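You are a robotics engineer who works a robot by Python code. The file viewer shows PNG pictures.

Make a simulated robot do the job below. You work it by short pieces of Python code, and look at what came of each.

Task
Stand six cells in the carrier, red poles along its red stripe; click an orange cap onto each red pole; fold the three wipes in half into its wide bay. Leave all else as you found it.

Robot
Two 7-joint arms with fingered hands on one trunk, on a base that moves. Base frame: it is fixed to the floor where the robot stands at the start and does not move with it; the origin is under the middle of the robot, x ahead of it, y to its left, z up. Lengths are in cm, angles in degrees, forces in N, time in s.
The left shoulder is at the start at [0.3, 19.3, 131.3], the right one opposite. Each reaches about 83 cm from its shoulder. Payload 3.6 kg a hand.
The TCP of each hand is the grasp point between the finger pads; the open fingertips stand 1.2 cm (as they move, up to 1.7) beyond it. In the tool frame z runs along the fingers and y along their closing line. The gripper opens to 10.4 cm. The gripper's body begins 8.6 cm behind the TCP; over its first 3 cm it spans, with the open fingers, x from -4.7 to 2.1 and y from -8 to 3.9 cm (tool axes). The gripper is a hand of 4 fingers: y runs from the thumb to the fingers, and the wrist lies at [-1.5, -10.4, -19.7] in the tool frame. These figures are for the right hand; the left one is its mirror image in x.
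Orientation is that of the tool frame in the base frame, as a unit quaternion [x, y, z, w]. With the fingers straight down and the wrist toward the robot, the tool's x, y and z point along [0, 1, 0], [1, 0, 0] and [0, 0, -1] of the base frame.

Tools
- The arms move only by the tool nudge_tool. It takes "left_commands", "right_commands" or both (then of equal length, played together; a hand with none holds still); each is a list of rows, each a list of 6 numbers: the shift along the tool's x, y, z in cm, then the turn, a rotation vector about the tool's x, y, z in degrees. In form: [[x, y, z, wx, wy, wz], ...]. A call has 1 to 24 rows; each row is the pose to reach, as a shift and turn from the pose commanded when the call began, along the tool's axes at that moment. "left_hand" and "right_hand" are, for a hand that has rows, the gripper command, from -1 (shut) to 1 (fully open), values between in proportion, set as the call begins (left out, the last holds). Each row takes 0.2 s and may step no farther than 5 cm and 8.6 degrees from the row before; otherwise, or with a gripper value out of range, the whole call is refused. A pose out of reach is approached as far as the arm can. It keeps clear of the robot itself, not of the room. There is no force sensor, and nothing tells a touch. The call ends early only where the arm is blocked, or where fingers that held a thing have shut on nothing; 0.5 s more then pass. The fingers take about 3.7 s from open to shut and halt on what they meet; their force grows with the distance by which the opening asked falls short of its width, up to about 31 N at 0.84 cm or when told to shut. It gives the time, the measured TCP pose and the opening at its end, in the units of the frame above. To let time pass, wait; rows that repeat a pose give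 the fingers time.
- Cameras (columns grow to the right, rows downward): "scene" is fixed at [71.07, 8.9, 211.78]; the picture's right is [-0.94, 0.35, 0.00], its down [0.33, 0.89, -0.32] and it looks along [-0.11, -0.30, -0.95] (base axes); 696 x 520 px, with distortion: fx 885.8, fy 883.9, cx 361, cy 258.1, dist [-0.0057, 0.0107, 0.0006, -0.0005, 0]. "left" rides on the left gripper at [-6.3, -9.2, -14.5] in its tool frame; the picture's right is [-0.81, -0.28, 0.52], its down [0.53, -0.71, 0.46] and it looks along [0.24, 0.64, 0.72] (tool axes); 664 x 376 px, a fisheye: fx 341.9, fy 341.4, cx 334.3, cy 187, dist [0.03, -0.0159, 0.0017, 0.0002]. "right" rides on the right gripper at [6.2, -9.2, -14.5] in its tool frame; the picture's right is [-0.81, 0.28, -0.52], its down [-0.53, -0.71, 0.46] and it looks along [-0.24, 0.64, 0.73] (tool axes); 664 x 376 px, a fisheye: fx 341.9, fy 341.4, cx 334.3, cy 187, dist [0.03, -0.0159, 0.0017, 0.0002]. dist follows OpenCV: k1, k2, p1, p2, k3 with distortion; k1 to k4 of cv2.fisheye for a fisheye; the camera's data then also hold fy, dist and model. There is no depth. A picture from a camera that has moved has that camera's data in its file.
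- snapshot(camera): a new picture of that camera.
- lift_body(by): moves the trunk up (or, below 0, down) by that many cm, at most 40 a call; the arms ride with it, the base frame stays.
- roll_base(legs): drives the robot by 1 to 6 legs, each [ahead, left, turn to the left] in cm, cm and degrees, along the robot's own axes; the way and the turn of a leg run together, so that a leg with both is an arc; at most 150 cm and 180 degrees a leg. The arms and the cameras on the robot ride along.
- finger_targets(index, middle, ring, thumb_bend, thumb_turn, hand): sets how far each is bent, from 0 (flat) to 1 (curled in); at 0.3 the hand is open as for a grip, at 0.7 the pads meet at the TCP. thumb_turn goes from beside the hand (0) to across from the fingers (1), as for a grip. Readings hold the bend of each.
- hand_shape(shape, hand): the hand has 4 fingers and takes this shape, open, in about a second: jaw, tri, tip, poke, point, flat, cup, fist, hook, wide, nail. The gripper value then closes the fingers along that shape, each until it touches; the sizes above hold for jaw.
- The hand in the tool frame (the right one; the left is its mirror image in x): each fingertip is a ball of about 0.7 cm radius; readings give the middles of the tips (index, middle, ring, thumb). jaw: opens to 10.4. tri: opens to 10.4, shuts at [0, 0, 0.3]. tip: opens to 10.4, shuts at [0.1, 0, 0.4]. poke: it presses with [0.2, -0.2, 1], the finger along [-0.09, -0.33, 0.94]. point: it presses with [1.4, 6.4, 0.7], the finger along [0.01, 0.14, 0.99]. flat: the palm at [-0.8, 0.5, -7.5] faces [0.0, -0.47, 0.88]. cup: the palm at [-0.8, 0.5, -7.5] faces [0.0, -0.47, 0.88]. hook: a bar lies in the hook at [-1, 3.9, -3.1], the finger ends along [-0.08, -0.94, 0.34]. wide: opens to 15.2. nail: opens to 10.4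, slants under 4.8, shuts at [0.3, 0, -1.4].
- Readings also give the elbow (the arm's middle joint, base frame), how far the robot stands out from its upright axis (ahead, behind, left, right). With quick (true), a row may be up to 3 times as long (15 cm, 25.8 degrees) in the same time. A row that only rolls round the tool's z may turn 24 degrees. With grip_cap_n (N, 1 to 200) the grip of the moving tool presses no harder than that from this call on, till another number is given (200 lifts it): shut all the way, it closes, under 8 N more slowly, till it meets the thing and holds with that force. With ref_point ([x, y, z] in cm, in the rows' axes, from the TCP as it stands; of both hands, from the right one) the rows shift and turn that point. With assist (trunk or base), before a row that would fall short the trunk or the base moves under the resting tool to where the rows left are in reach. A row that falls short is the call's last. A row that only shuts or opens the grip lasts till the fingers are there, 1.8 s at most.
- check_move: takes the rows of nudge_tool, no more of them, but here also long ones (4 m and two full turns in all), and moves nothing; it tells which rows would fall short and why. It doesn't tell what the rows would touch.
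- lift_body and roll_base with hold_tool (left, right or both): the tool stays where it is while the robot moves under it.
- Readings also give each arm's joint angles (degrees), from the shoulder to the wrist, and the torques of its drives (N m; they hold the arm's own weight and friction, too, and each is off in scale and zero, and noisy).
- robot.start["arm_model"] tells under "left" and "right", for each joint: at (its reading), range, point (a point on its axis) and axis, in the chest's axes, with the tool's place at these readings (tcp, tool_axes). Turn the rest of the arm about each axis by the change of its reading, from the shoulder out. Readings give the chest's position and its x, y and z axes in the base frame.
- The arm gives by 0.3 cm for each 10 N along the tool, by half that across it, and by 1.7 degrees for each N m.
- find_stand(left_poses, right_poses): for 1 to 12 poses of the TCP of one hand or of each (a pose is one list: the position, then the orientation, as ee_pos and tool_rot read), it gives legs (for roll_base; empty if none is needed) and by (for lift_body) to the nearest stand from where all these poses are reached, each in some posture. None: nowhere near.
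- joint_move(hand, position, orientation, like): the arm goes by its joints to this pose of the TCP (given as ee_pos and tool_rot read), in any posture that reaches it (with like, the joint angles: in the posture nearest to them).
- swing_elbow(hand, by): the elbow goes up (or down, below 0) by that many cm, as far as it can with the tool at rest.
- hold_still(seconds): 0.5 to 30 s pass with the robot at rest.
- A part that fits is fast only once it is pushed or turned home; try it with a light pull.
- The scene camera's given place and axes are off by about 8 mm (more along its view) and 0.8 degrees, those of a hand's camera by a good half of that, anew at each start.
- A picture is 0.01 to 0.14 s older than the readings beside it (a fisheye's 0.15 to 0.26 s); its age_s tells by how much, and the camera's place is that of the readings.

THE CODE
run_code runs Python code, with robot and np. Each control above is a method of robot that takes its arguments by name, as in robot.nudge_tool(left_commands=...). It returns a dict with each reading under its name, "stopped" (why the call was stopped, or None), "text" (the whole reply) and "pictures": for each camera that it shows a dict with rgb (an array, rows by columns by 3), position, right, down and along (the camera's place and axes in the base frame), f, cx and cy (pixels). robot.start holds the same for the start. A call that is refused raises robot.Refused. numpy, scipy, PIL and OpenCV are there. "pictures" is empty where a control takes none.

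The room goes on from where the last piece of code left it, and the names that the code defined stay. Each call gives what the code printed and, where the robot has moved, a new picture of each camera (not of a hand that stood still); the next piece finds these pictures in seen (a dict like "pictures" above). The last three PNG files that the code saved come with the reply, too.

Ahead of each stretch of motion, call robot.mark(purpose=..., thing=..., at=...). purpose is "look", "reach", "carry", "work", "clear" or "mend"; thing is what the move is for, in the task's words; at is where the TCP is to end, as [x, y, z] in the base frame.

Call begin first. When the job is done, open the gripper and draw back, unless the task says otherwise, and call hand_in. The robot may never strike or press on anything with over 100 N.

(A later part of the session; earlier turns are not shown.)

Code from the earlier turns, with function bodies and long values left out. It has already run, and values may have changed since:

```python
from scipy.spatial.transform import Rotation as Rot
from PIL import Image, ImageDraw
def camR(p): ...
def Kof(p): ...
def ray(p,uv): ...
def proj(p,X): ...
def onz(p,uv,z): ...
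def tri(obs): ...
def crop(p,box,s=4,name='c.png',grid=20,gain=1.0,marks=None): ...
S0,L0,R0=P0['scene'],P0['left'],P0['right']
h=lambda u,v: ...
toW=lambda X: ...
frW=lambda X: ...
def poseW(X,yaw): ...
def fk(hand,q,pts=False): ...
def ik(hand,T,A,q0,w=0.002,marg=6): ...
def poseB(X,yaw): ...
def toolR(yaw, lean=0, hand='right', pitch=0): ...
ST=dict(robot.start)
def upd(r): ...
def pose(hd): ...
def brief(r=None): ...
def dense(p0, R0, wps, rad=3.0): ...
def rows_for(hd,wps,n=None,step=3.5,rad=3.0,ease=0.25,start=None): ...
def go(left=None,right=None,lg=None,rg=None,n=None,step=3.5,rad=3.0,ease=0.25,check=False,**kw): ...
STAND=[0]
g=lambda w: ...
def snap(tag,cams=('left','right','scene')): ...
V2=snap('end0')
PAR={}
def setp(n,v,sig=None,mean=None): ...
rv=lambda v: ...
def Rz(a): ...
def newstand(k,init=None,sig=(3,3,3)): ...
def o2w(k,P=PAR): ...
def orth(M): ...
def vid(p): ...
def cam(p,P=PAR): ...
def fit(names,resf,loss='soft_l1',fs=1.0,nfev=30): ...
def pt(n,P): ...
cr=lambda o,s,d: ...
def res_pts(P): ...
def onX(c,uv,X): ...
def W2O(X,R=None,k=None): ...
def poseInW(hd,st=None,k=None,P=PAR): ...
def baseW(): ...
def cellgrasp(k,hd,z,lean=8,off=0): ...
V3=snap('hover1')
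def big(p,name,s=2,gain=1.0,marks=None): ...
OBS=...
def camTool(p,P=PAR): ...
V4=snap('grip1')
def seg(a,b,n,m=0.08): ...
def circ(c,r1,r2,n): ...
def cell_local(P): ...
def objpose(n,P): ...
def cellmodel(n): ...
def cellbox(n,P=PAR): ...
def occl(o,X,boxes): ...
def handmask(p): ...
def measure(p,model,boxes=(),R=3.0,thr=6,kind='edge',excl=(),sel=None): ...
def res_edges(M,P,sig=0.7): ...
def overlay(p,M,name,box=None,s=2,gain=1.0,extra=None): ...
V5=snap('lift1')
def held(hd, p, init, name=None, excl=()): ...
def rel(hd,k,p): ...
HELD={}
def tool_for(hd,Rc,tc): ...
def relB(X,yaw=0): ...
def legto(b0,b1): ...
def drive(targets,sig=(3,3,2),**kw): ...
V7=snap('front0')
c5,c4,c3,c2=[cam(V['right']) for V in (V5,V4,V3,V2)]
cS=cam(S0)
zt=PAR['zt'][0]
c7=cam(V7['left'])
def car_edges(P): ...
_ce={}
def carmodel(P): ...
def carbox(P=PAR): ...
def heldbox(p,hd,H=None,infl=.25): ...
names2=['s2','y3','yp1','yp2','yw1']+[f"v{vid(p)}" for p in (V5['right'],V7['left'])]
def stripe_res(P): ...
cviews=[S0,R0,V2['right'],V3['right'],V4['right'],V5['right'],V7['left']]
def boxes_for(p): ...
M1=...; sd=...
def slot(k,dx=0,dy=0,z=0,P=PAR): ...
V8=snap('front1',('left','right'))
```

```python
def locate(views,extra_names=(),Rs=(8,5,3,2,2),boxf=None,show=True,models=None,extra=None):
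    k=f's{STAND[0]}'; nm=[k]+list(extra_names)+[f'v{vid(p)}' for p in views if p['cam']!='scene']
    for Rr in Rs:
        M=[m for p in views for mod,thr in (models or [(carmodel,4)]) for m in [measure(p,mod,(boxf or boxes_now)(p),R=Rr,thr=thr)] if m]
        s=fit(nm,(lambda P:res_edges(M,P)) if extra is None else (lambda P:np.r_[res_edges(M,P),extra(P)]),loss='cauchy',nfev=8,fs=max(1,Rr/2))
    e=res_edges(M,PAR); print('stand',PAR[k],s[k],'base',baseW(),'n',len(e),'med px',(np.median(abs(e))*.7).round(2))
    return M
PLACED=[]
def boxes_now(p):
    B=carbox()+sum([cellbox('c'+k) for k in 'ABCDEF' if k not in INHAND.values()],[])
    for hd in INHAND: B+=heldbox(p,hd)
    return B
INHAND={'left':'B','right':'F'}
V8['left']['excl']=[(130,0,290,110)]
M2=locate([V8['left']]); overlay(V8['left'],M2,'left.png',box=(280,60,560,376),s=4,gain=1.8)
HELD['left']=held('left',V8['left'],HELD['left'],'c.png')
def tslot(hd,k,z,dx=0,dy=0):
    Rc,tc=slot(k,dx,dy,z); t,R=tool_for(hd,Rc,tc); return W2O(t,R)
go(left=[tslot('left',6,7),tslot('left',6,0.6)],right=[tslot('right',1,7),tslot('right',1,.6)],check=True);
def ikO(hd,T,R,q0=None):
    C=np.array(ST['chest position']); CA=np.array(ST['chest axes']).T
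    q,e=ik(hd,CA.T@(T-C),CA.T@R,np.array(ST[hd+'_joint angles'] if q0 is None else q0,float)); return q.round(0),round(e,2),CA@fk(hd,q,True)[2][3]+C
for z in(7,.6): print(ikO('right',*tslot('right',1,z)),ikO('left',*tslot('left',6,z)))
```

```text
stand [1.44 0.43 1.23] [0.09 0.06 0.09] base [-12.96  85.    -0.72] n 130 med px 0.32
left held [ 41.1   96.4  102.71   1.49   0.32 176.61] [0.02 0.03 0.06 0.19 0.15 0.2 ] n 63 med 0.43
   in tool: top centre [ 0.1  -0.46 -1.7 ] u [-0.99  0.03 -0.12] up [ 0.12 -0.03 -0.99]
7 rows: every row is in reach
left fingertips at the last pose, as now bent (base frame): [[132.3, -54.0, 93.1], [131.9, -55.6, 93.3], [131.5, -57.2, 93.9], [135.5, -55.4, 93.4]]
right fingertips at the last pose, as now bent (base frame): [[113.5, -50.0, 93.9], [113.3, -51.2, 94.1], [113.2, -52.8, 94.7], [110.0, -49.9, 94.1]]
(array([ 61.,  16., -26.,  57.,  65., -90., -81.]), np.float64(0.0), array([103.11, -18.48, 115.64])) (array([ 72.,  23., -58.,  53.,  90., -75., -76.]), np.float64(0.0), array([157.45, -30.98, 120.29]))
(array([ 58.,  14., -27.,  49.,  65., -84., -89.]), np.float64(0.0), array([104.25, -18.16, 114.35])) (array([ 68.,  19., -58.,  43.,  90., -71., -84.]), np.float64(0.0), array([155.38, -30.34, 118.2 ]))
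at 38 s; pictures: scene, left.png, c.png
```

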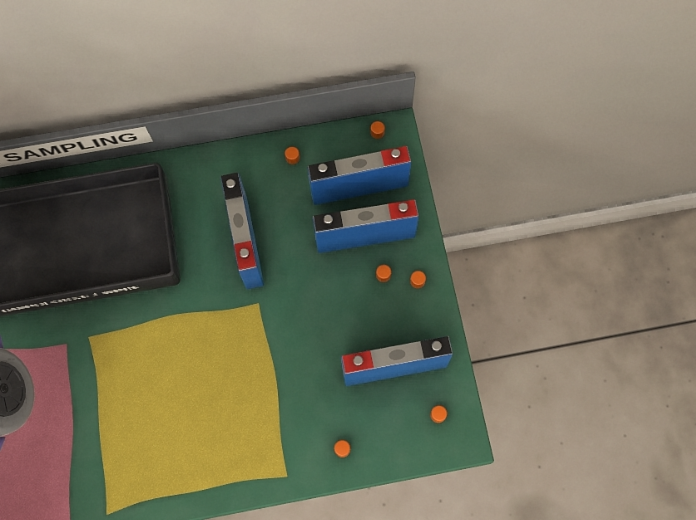

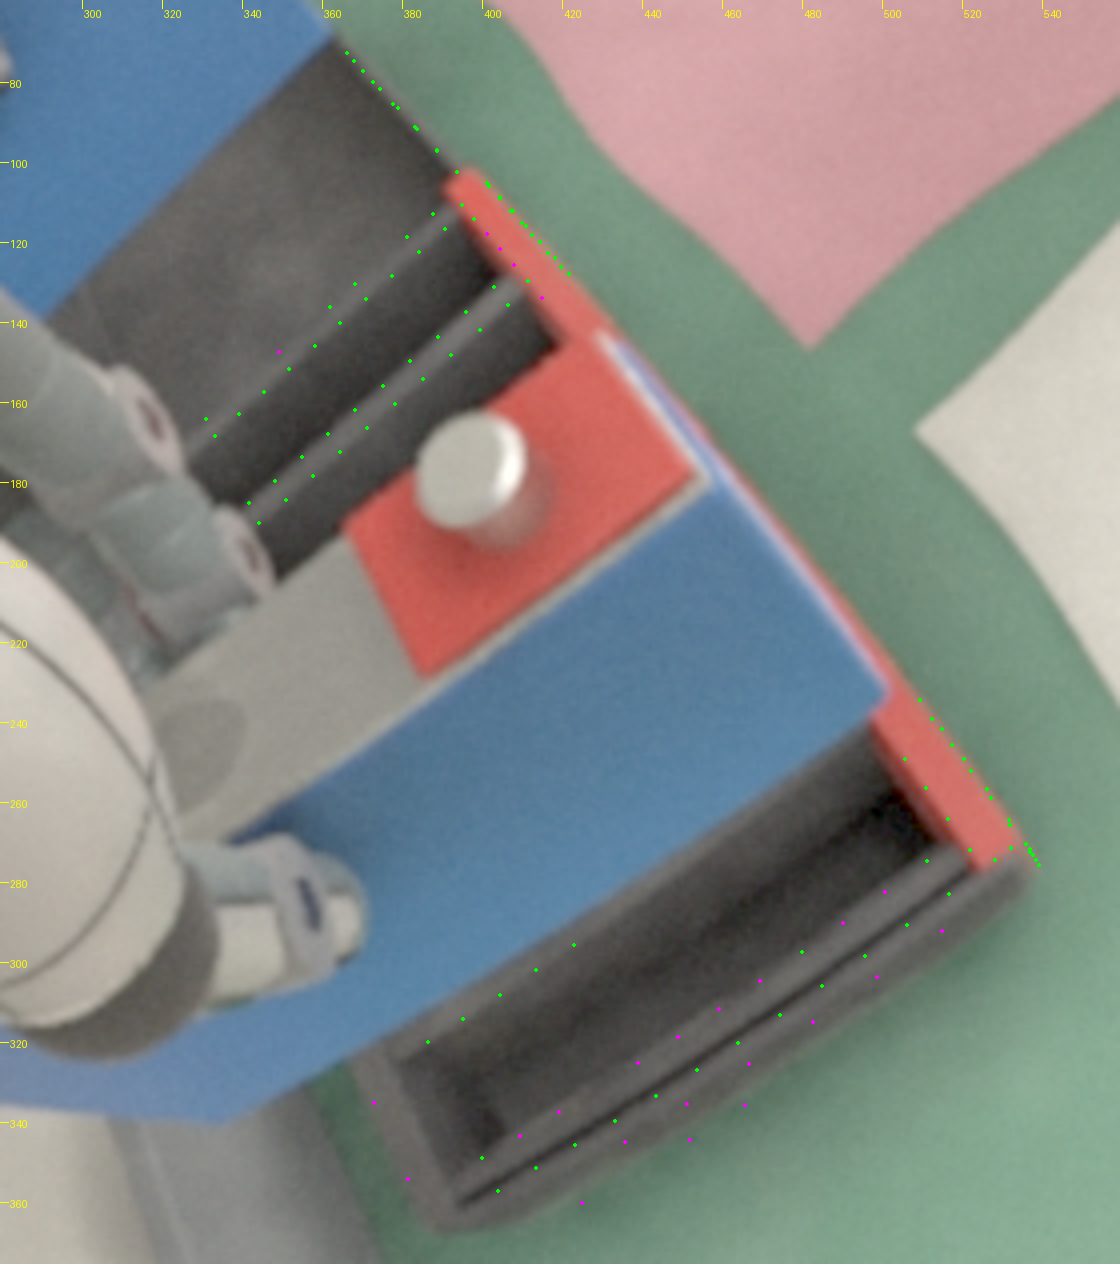

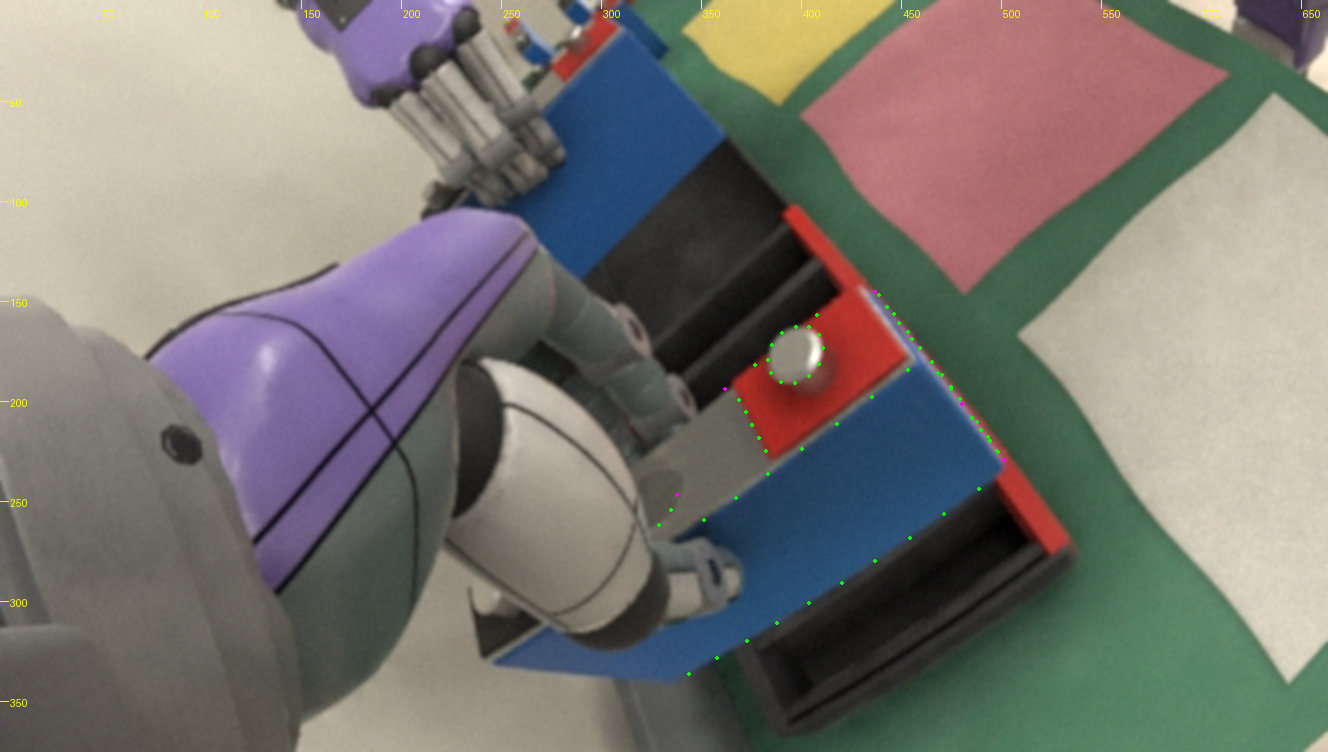

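```python
def held(hd,p,init,name=None,excl=(),Rs=(6,4,3,2,2),others=()):
    n='h_'+hd; T,R=poseInW(hd,p['st'],p['stand']); Rc=R@init[0]; tc=R@init[1]+T
    yaw=np.degrees(np.arctan2(Rc[1,0],Rc[0,0])); v=np.degrees(Rot.from_matrix(Rz(-yaw)@Rc).as_rotvec())
    setp(n,np.r_[tc,v[0],v[1],yaw+v[2]],[.4,.4,.4,4,4,4]); mod=cellmodel(n)
    tips=np.array(p['st'][hd+'_fingertips']); mid=R@((tips[:3].mean(0)+tips[3])/2)+T
    def ex(P):
        Rc,tc=objpose(n,P); return [((mid-tc)@Rc[:,1])/.03]
    for Rr in Rs:
        M=[measure(p,mod,cellbox(n),R=Rr,excl=excl)]+[m for q in others for m in [measure(q,mod,cellbox(n)+q.get('boxes',[]),R=Rr)] if m]
        s=fit([n],lambda P:np.r_[res_edges(M,P),np.repeat(np.array(ex(P))/3,9)],loss='cauchy',nfev=8,fs=max(1,Rr/2))
    Rc,tc=objpose(n,PAR); print(hd,'held',PAR[n],'n',len(M[0]['idx']),'med',np.median(abs(res_edges(M,PAR))).round(2))
    if name: overlay(p,M,name,gain=1.7 if hd=='right' else 1.2,box=(160,110,520,376),s=3)
    out=(R.T@Rc,R.T@(tc-T)); print('   in tool: top centre',out[1]+out[0][:,2]*PAR['cell'][2],'u',out[0][:,0].round(3),'up',out[0][:,2].round(3)); return out
for hd,k in(('left','B'),('right','F')):
    a=rel(hd,k,V4[hd]); print('table pose in tool',a[1]+a[0][:,2]*PAR['cell'][2])
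    a=held(hd,V4[hd],a); a=held(hd,V5[hd],a,Rs=(10,7,4,3,2,2))
    if hd=='left':
        a=held(hd,V7[hd],a); a=held(hd,V8[hd],a,'c.png',Rs=(2,2))
    HELD[hd]=a
for Rr in (3,2,2):
    M1=[m for p in cviews+[V8['left']] for m in [measure(p,carmodel,boxes_for(p),R=Rr,thr=4)] if m]
    for m in M1: m['w']=1
    near=[m for m in M1 if m['p']['stand']>1]; far=[m for m in M1 if m['p']['stand']<=1]
    sd=fit(['car','card','s3',f"v{vid(V8['left'])}"]+names2,lambda P:np.r_[res_edges(near,P,.4),res_edges(far,P,1.2),res_pts(P)*.5],loss='cauchy',nfev=8)
print(PAR['car'],PAR['card'],sd['card'],baseW())
overlay(V8['left'],M1,'left.png',box=(280,60,560,376),s=4,gain=1.8)
```

```text
table pose in tool [ 0.1  -0.07 -1.13]
left held [ 20.34  15.37  85.7    0.45  -0.19 -87.71] n 63 med 0.44
   in tool: top centre [ 0.08 -0.13 -1.25] u [-0.99  0.   -0.14] up [ 0.14 -0.01 -0.99]
left held [ 20.35  15.44  98.     0.9    0.73 -83.52] n 67 med 0.42
   in tool: top centre [ 0.01 -0.09 -1.08] u [-0.99  0.07 -0.13] up [ 0.13 -0.01 -0.99]
left held [ 24.32  97.4  102.07   0.37  -0.24 176.86] n 66 med 0.57
   in tool: top centre [ 0.16 -0.14 -1.09] u [-0.99  0.03 -0.13] up [ 0.13 -0.01 -0.99]
left held [ 41.11  96.25 102.3    0.64  -0.27 176.05] n 64 med 0.75
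   in tool: top centre [ 0.16 -0.18 -1.28] u [-0.99  0.02 -0.13] up [ 0.13 -0.02 -0.99]
table pose in tool [-0.22 -0.02 -1.04]
right held [ 45.79  34.86  85.51  -0.99  -0.64 178.85] n 74 med 0.64
   in tool: top centre [-0.25 -0.15 -0.95] u [ 0.99  0.01 -0.15] up [-0.15 -0.02 -0.99]
right held [ 46.08  34.78  98.16  -0.76  -0.24 172.66] n 75 med 0.72
   in tool: top centre [-0.4  -0.26 -1.18] u [ 0.98  0.12 -0.14] up [-0.14 -0.02 -0.99]
[32.85 39.76 -1.09] [17.59 59.18  5.01 30.7   4.58  1.07  4.9  -0.57  0.69  4.51] [0.05 0.18 0.06 0.13 0.01 0.02 0.05 0.03 0.03 0.06] [-13.02  84.75  -0.65]
at 38 s; pictures: c.png, left.png
```

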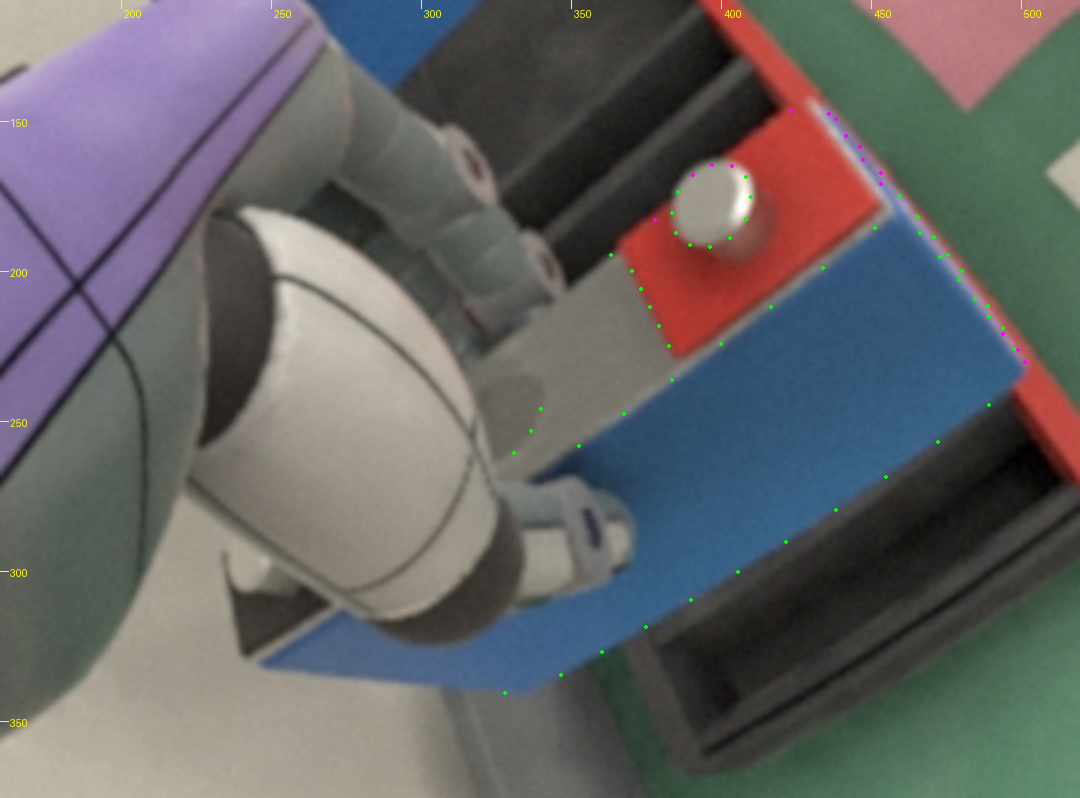

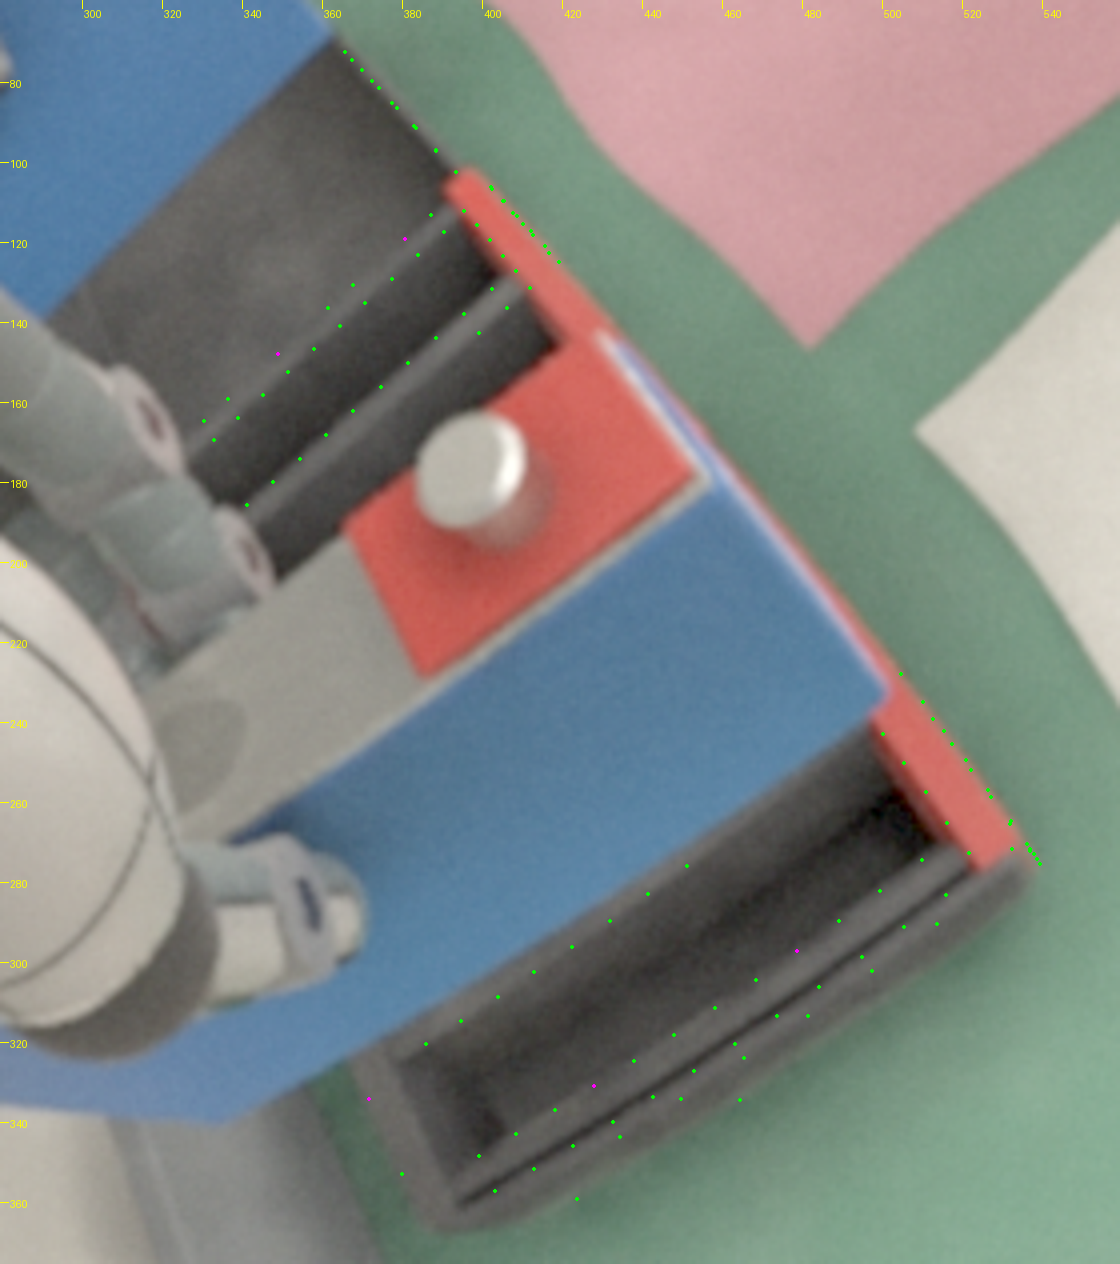

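```python
def cellpts(n,P):
    R,t=objpose(n,P); L,T,H=P['cell']; a=P['celld'][0]; pd,hp=P['pole']; l=L/2; w=T/2
    D={}
    for s,sn in((1,'r'),(-1,'b')):
        for s2,wn in((1,'+'),(-1,'-')):
            D[sn+wn+'T']=(s*l,s2*w,H); D[sn+wn+'B']=(s*l,s2*w,0); D[sn+wn+'P']=(s*a,s2*w,H)
        D[sn]=(s*pd,0,H+hp)
    return {k:R@np.array(v)+t for k,v in D.items()}
def wire(p,names,name,box=(160,110,520,376),s=3,gain=1.3,car=False):
    I=crop(p,box,s=s,name=name,gain=gain,grid=20); d=ImageDraw.Draw(I); c=cam(p)
    def ln(a,b,col):
        uv=(proj(c,np.linspace(a,b,12))-box[:2]+.5)*s; d.line([tuple(x) for x in uv],fill=col)
    for n in names:
        Q=cellpts(n,PAR)
        for a,b in [('r+T','b+T'),('r-T','b-T'),('r+B','b+B'),('r-B','b-B'),('r+P','r-P'),('b+P','b-P')]+[(e+'+'+z,e+'-'+z) for e in'rb' for z in'TB']+[(e+w+'T',e+w+'B') for e in'rb' for w in'+-']: ln(Q[a],Q[b],(255,255,0))
    if car:
        D,Lc,Hc,ys,pi,wd,Hd,sx0,sx1,Hs=PAR['card']; R,t=objpose('car',PAR)
        for k in range(6):
            y0,y1=ys+k*pi+wd/2,ys+(k+1)*pi-wd/2; C=np.array([(sx1,y0,Hd),(D-.7,y0,Hd),(D-.7,y1,Hd),(sx1,y1,Hd)])@R.T+t
            for i in range(4): ln(C[i],C[(i+1)%4],(0,255,255))
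    I.save(name)
wire(V8['left'],['h_left'],'c.png',box=(220,120,540,376),s=4,car=True)
wire(V5['right'],['h_right'],'c2.png',box=(160,110,480,376),s=4,gain=1.8)
```

```text
at 38 s; pictures: c.png, c2.png
```

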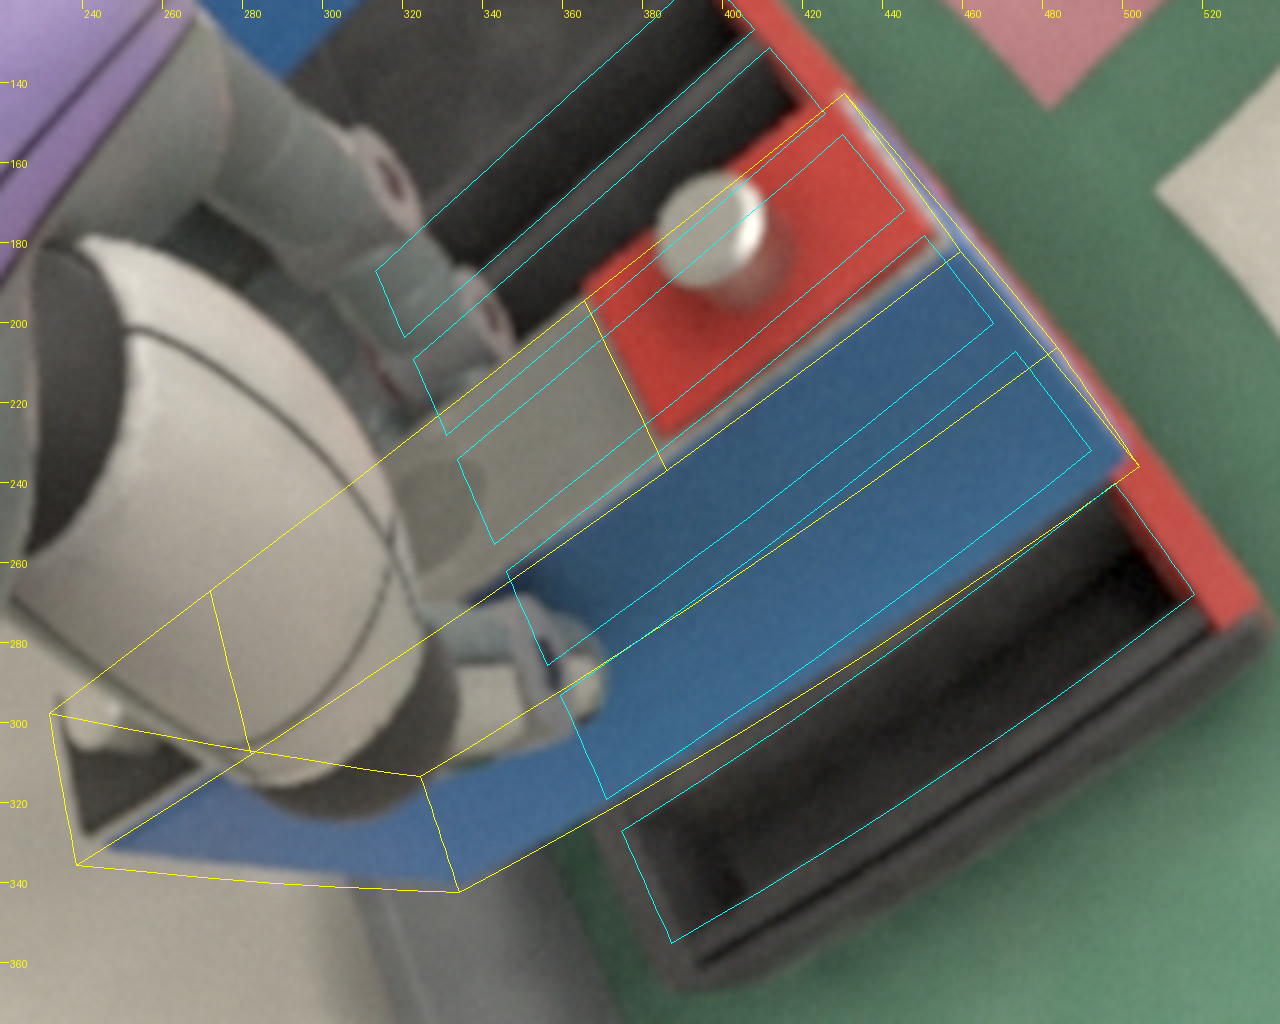

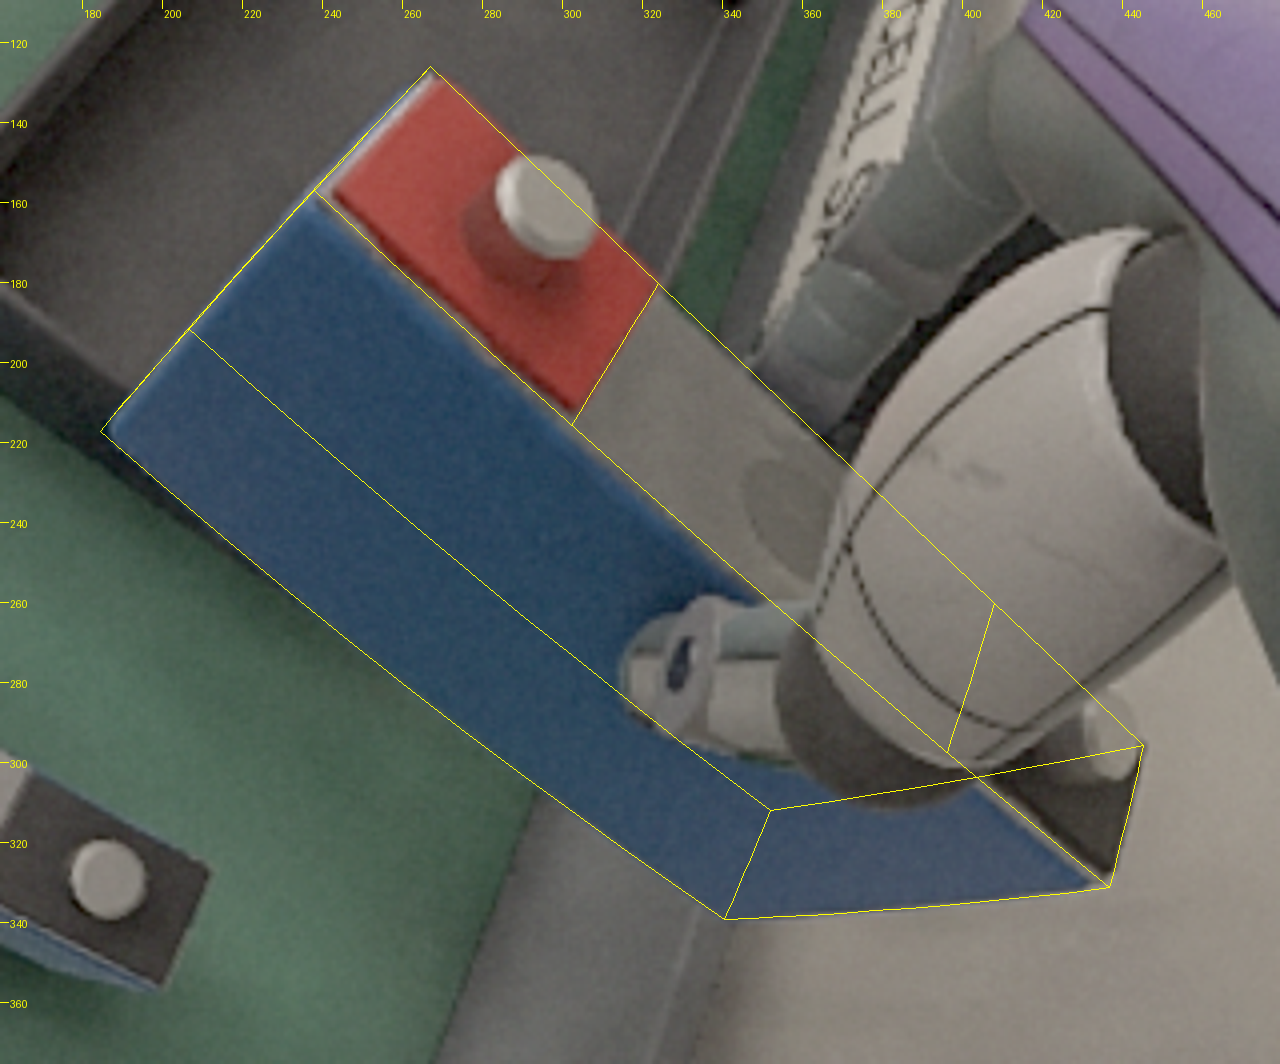

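```python
def camgap(hd,q):
    T,A_,P=fk(hd,q,True); c=T+A_@np.array([6.2 if hd=='right' else -6.3,-9.2,-14.5]); a=(P[4]-P[5])/np.linalg.norm(P[4]-P[5]); s=(c-P[5])@a
    return round(s,1),round(np.linalg.norm(c-P[5]-a*s),1)
print(camgap('right',ST['right_joint angles']),camgap('left',ST['left_joint angles']),camgap('right',[61,16,-26,57,65,-90,-81]),camgap('right',[58,14,-27,49,65,-84,-89]))
def slot(k,dx=0,dy=0,z=0,P=PAR):
    D,Lc,Hc,ys,pi,wd,Hd,sx0,sx1,Hs=P['card']; R,t=objpose('car',P)
    return R@Rz(180),t+R@np.array([8.6+dx,ys+pi*(k-.5)+dy,z])
HELD['left']=held('left',V7['left'],HELD['left'],Rs=(6,4,3,2))
tl,tr=tslot('left',6,7),tslot('right',1,7)
robot.mark(purpose='carry',thing='cells',at=[float(x) for x in tr[0]])
go(left=[tl],right=[tr],n=7,ease=.35); brief()
V9=snap('over1',('left','right')); print(camgap('right',ST['right_joint angles']))
```

```text
(np.float64(8.8), np.float64(3.3)) (np.float64(7.5), np.float64(5.8)) (np.float64(7.9), np.float64(5.0)) (np.float64(7.2), np.float64(6.0))
left held [ 24.18  97.27 102.05   0.35  -0.26 176.92] n 66 med 0.54
   in tool: top centre [ 0.16 -0.13 -1.07] u [-0.99  0.03 -0.13] up [ 0.13 -0.01 -0.99]
t 40.8 stopped None base [134.03, 1.84, -101.4] out [60.0, 26.0, 38.0, 33.0] chest [134.62, 3.72, 131.55] trunk [-53.6, 0.0]
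  left [134.04, -54.66, 100.72] [-0.616, 0.785, -0.044, -0.048] w 1.72 q [70.7, 24.9, -55.3, 56.1, 90.2, -75.8, -74.9] elb [158.4, -30.7, 120.0]
  right [112.07, -49.82, 100.51] [0.737, 0.672, -0.056, 0.041] w 1.84 q [62.1, 14.8, -26.0, 54.6, 65.6, -91.4, -82.4] elb [103.5, -19.0, 116.2]
(np.float64(8.0), np.float64(4.9))
at 41 s; pictures: scene, right, left
```

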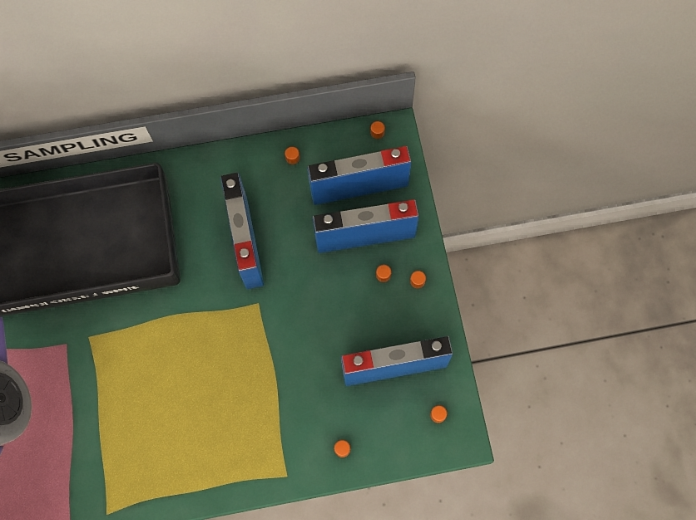

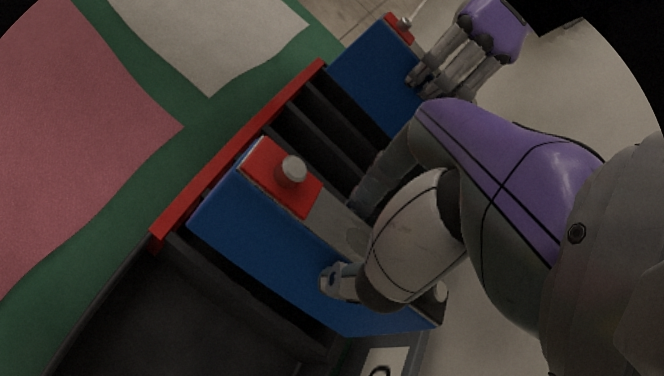

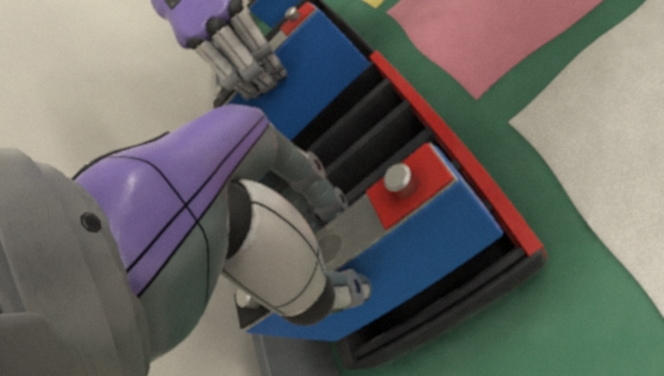

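```python
V9['left']['excl']=[(145,0,290,105)]; V9['right']['excl']=[(400,0,664,105),(0,0,50,50)]
HELD['left']=held('left',V9['left'],HELD['left'],Rs=(4,3,2)); HELD['right']=held('right',V9['right'],HELD['right'],Rs=(8,5,3,2))
nv=[V8['left'],V9['left'],V9['right']]
for Rr in (5,3,2,2):
    near=[m for p in nv for m in [measure(p,carmodel,boxes_now(p),R=Rr,thr=4)] if m]
    sd=fit(['car','card','s3']+[f"v{vid(p)}" for p in nv],lambda P:np.r_[res_edges(near,P,.5),res_edges(far,P,1.5)],loss='cauchy',nfev=8)
print(PAR['car'],PAR['card'],baseW())
def inslot(hd,k):
    T,R=poseInW(hd); Rh,th_=HELD[hd]; Rc,tc=R@Rh,R@th_+T; Rs,ts=slot(k); Rk=objpose('car',PAR)[0]
    print(hd,'slot',k,'offset',Rk.T@(tc-ts),'turn',np.degrees(Rot.from_matrix(Rk.T@Rc@Rs.T@Rk).as_rotvec()))
inslot('left',6); inslot('right',1)
wire(V9['left'],['h_left'],'left.png',box=(220,30,570,376),s=3.4,car=True,gain=1.6); wire(V9['right'],['h_right'],'right.png',box=(120,30,470,376),s=3.4,car=True,gain=2.2)
```

```text
left held [ 42.44  95.45  92.89   0.17  -0.07 178.59] n 65 med 0.39
   in tool: top centre [ 0.1  -0.19 -1.2 ] u [-0.99  0.03 -0.13] up [ 0.13 -0.01 -0.99]
right held [ 42.29  72.64  92.53  -0.16   0.28 181.46] n 74 med 0.64
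   in tool: top centre [-0.52 -0.24 -0.99] u [ 0.99  0.07 -0.13] up [-0.13 -0.02 -0.99]
[32.89 39.73 -0.9 ] [17.53 58.58  5.23 30.61  4.55  0.98  4.97 -0.45  0.78  4.42] [-13.13  84.48  -0.59]
left slot 6 offset [-0.07 -0.01  7.29] turn [-0.17  0.07 -0.45]
right slot 1 offset [ 0.16 -0.05  6.94] turn [ 0.16 -0.28  2.42]
at 41 s; pictures: left.png, right.png
```

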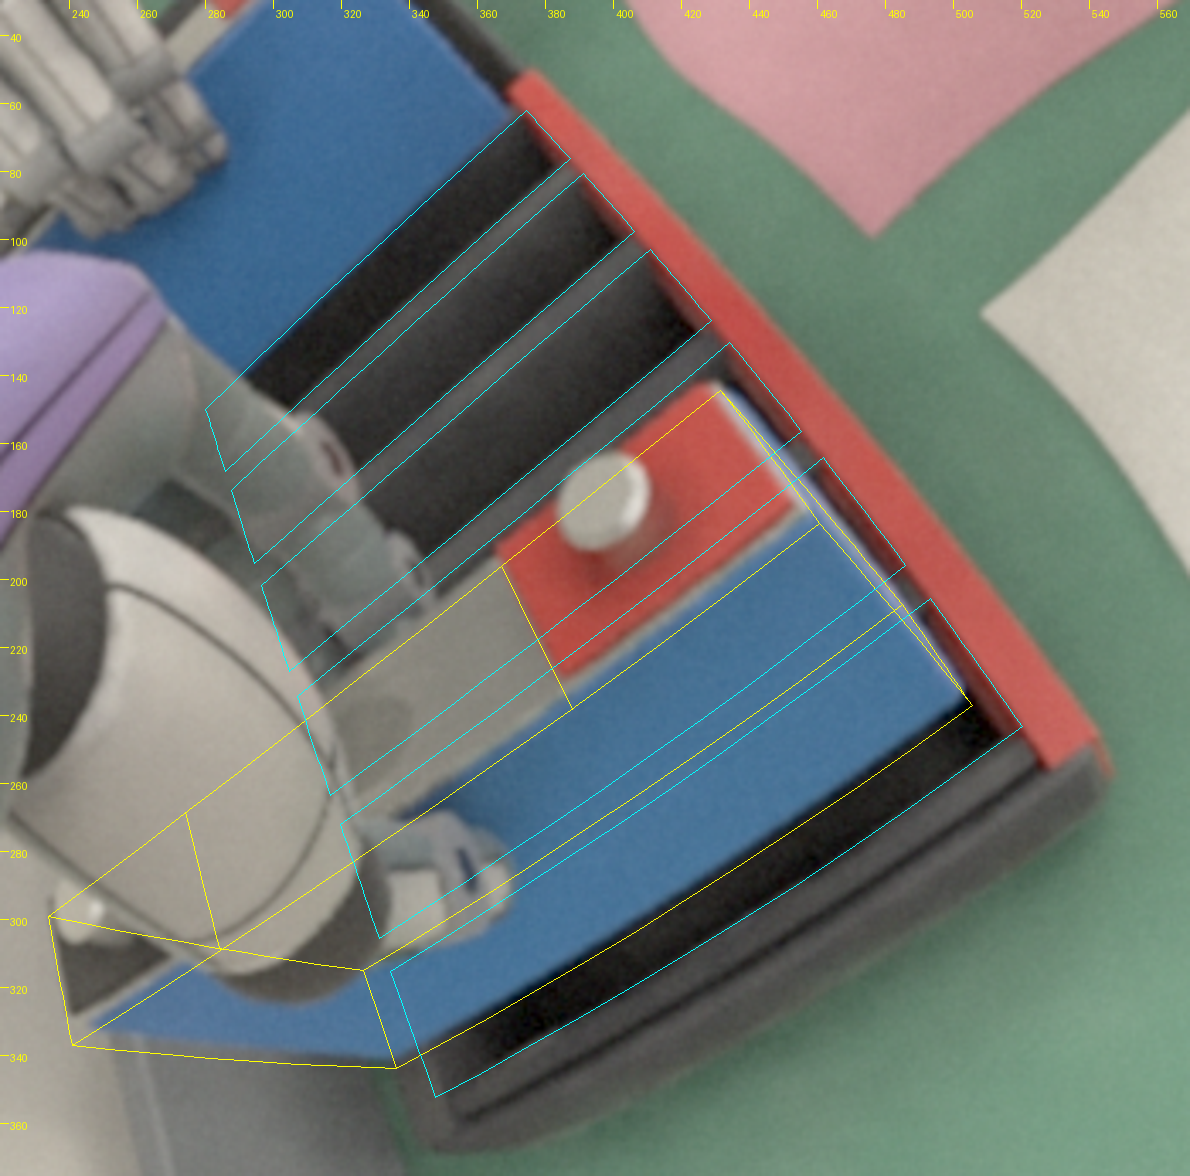

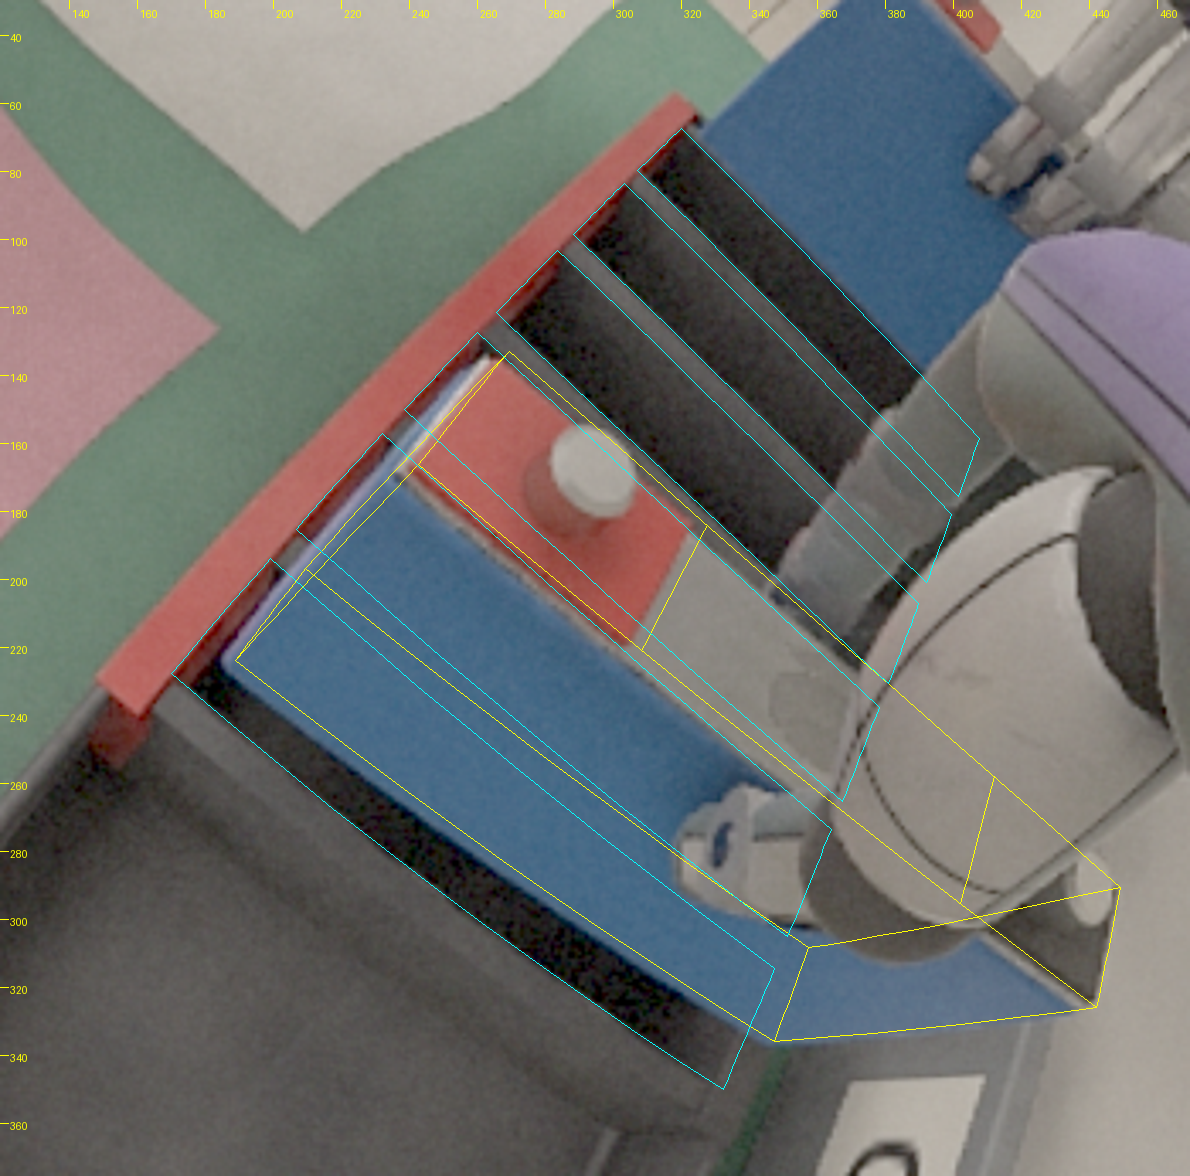

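```python
Rk,tk=objpose('car',PAR); D,Lc,Hc,ys,pi_,wd,Hd,sx0,sx1,Hs=PAR['card']
def onplane(c,uv,p0,n):
    d=ray(c,uv); o=c['position']; return o+d*((p0-o)@n)/(d@n)
p0=tk+Rk@[0,ys-wd/2,0]
for p,uvs in((V5['right'],[(341.5,112),(300,79),(278,60)]),(V3['right'],[(367,92),(325,57)]),(V4['right'],[(398,70),(360,35)])):
    print([Rk.T@(onplane(cam(p),uv,p0,Rk[:,1])-tk) for uv in uvs])
c9=cam(V9['right']); print([Rk.T@(onplane(c9,uv,p0,Rk[:,1])-tk) for uv in [(154,253),(162,238),(200,293),(250,331),(297,362),(167,236),(215,288)]])
crop(V9['right'],(110,200,380,376),s=5,gain=3,name='c.png')
```

```text
[array([16.96, 30.12,  0.76]), array([ 8.3 , 30.12,  0.29]), array([ 3.63, 30.12,  0.35])]
[array([17.07, 30.12,  0.95]), array([ 8.76, 30.12,  0.52])]
[array([16.99, 30.12,  0.93]), array([ 9.58, 30.12,  0.7 ])]
[array([ 1.02, 30.12,  0.56]), array([ 0.81, 30.12,  4.99]), array([ 6.07, 30.12, -0.14]), array([11.79, 30.12, -0.63]), array([17.54, 30.12, -0.77]), array([ 0.99, 30.12,  6.04]), array([ 6.11, 30.12,  3.73])]
at 41 s; pictures: c.png
```

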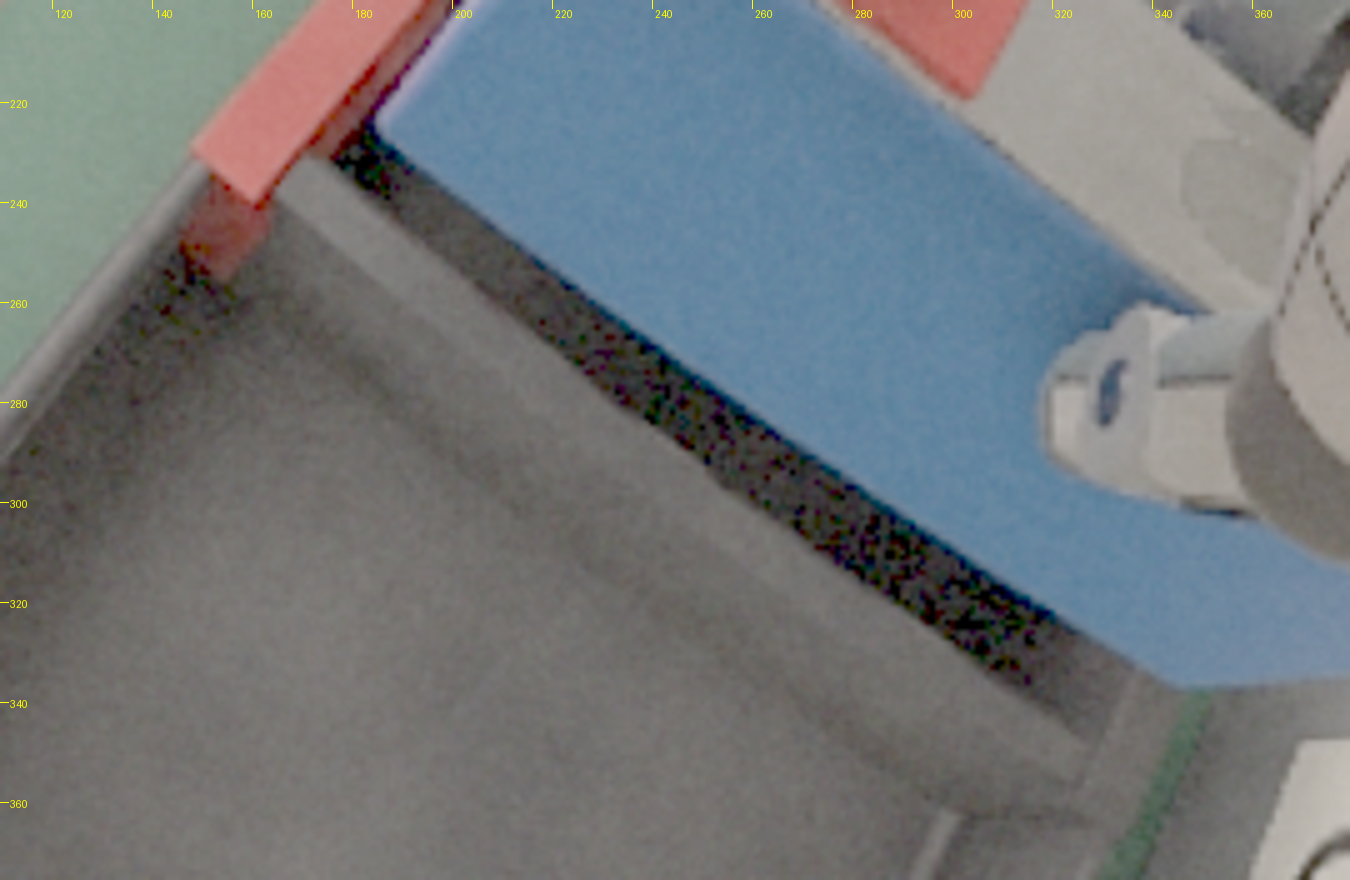

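```python
wl=[tslot('left',6,6.2),tslot('left',6,.35)]; wr=[tslot('right',1,6.0),tslot('right',1,.3)]
print(wl[-1][0],wr[-1][0])
robot.mark(purpose='carry',thing='cells',at=[float(x) for x in wr[-1][0]])
go(left=wl,right=wr,n=10,rad=.3,ease=.35); brief(); print(ST['left_joint torques'],ST['right_joint torques'],ST['left_fingertips'],ST['right_fingertips'])
V10=snap('in1',('left','right')); V10['left']['excl']=[(145,0,290,105)]; V10['right']['excl']=[(400,0,664,105)]
```

```text
[134.02 -54.72  93.78] [112.18 -49.73  93.87]
t 43.1 stopped None base [134.03, 1.84, -101.4] out [60.0, 26.0, 36.0, 33.0] chest [134.66, 3.8, 131.58] trunk [-53.6, 0.0]
  left [134.12, -54.76, 94.14] [-0.621, 0.781, -0.049, -0.047] w 1.72 q [66.4, 21.0, -55.2, 47.4, 88.5, -70.8, -82.3] elb [156.6, -29.9, 117.7]
  right [112.22, -49.83, 94.15] [0.751, 0.657, -0.059, 0.039] w 1.84 q [58.5, 13.1, -26.6, 48.1, 63.7, -83.6, -87.3] elb [104.6, -18.3, 114.5]
[16.01, 0.43, 2.88, 4.12, 0.65, -0.11, 0.1] [16.83, 0.49, 4.16, 7.56, 1.2, -1.28, 0.22] [[-0.84, 1.54, 0.28], [1.03, 1.56, 0.44], [2.69, 1.54, 0.11], [0.02, -1.95, 0.3]] [[0.01, 1.57, 0.29], [-1.33, 1.65, 0.31], [-2.91, 1.65, 0.07], [-0.36, -1.94, 0.21]]
at 43 s; pictures: scene, right, left
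```

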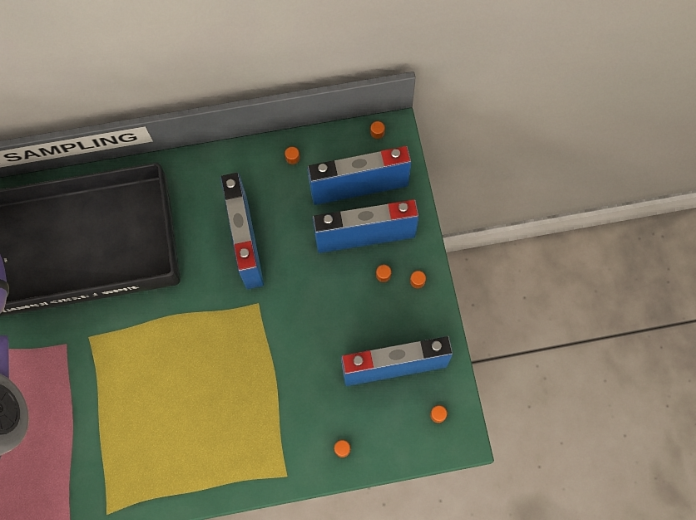

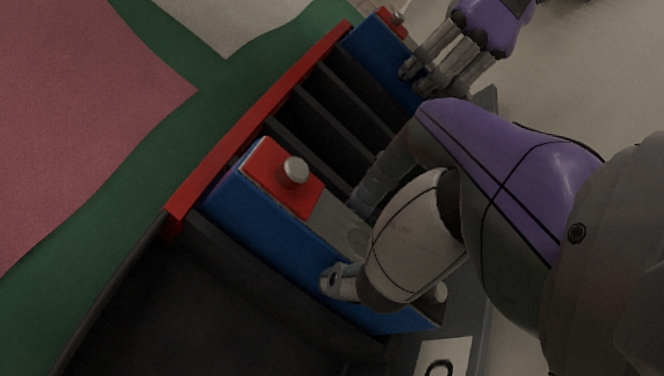

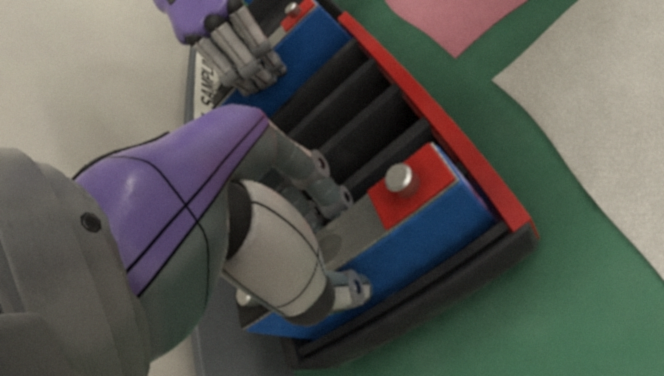

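```python
def go(left=None,right=None,lg=None,rg=None,n=None,step=3.5,rad=3.0,ease=0.25,check=False,pre=0,post=0,ls=None,rs=None,**kw):
    W={k:v for k,v in(('left',left),('right',right)) if v is not None}; S_={'left':ls,'right':rs}
    if n is None: n=min(24-pre-post,max(len(rows_for(k,v,None,step,rad,ease,S_[k])) for k,v in W.items()))
    a={}
    for k,v in W.items():
        rw=rows_for(k,v,n,step,rad,ease,S_[k]); a[k+'_commands']=[[0.]*6]*pre+rw+[rw[-1]]*post
    if check:
        r=robot.check_move(**a); print(n,'rows:',r['text'].split('\nleft fingertips')[0].split('\nright fingertips')[0]); return 'every row is in reach' in r['text']
    if lg is not None: a['left_hand']=lg
    if rg is not None: a['right_hand']=rg
    r=upd(robot.nudge_tool(**a,**kw))
    if r['stopped']: print('STOPPED',r['stopped'])
    return r
def at_stand(XW,RW,b):
    # a pose of the table frame as it will lie to the base at stand b, given for the present stand
    o=ST['robot x, y, heading']; Rb=Rz(b[2]); x=Rb.T@(np.array(XW,float)-[b[0],b[1],0])
    return Rz(o[2])@x+[o[0],o[1],0],Rz(o[2])@Rb.T@RW
def graspW(k,hd,z,lean=8):
    cc=PAR['c'+k]; return np.r_[cc[:2],z],toolR(cc[2]+(-90 if hd=='right' else 90),lean,hd)
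up=lambda p,dz:(p[0]+[0,0,dz],p[1])
bD=(-14,5,0); bE=(-14,37,0)
tl=at_stand(*graspW('D','left',101.5),bD); tr=at_stand(*graspW('E','right',101.5),bE)
a=dict(left=[up(wl[-1],6),up(tl,1),tl],right=[up(wr[-1],6),tr],ls=wl[-1],rs=wr[-1],rad=1.5,n=20,pre=1)
if go(**a,check=True):
    robot.mark(purpose='clear',thing='cells',at=[float(x) for x in tr[0]])
    go(**a,lg=g(4.0),rg=g(4.0)); brief()
    INHAND={}; V11=snap('out1',('left','right')); print(camgap('right',ST['right_joint angles']))
```

```text
20 rows: every row is in reach
t 49.0 stopped None base [134.03, 1.84, -101.4] out [63.0, 26.0, 33.0, 34.0] chest [134.65, 3.85, 131.56] trunk [-53.6, 0.0]
  left [127.83, -54.55, 101.48] [0.993, -0.094, 0.07, 0.008] w 3.96 q [67.3, 15.9, -63.3, 79.8, 24.4, -84.0, 50.8] elb [153.6, -30.0, 117.4]
  right [115.46, -46.74, 101.57] [0.763, 0.643, -0.057, 0.043] w 4.16 q [53.7, 16.5, -25.0, 74.3, 63.8, -91.9, -67.6] elb [103.1, -16.2, 112.6]
(np.float64(8.1), np.float64(4.8))
at 49 s; pictures: scene, right, left
```

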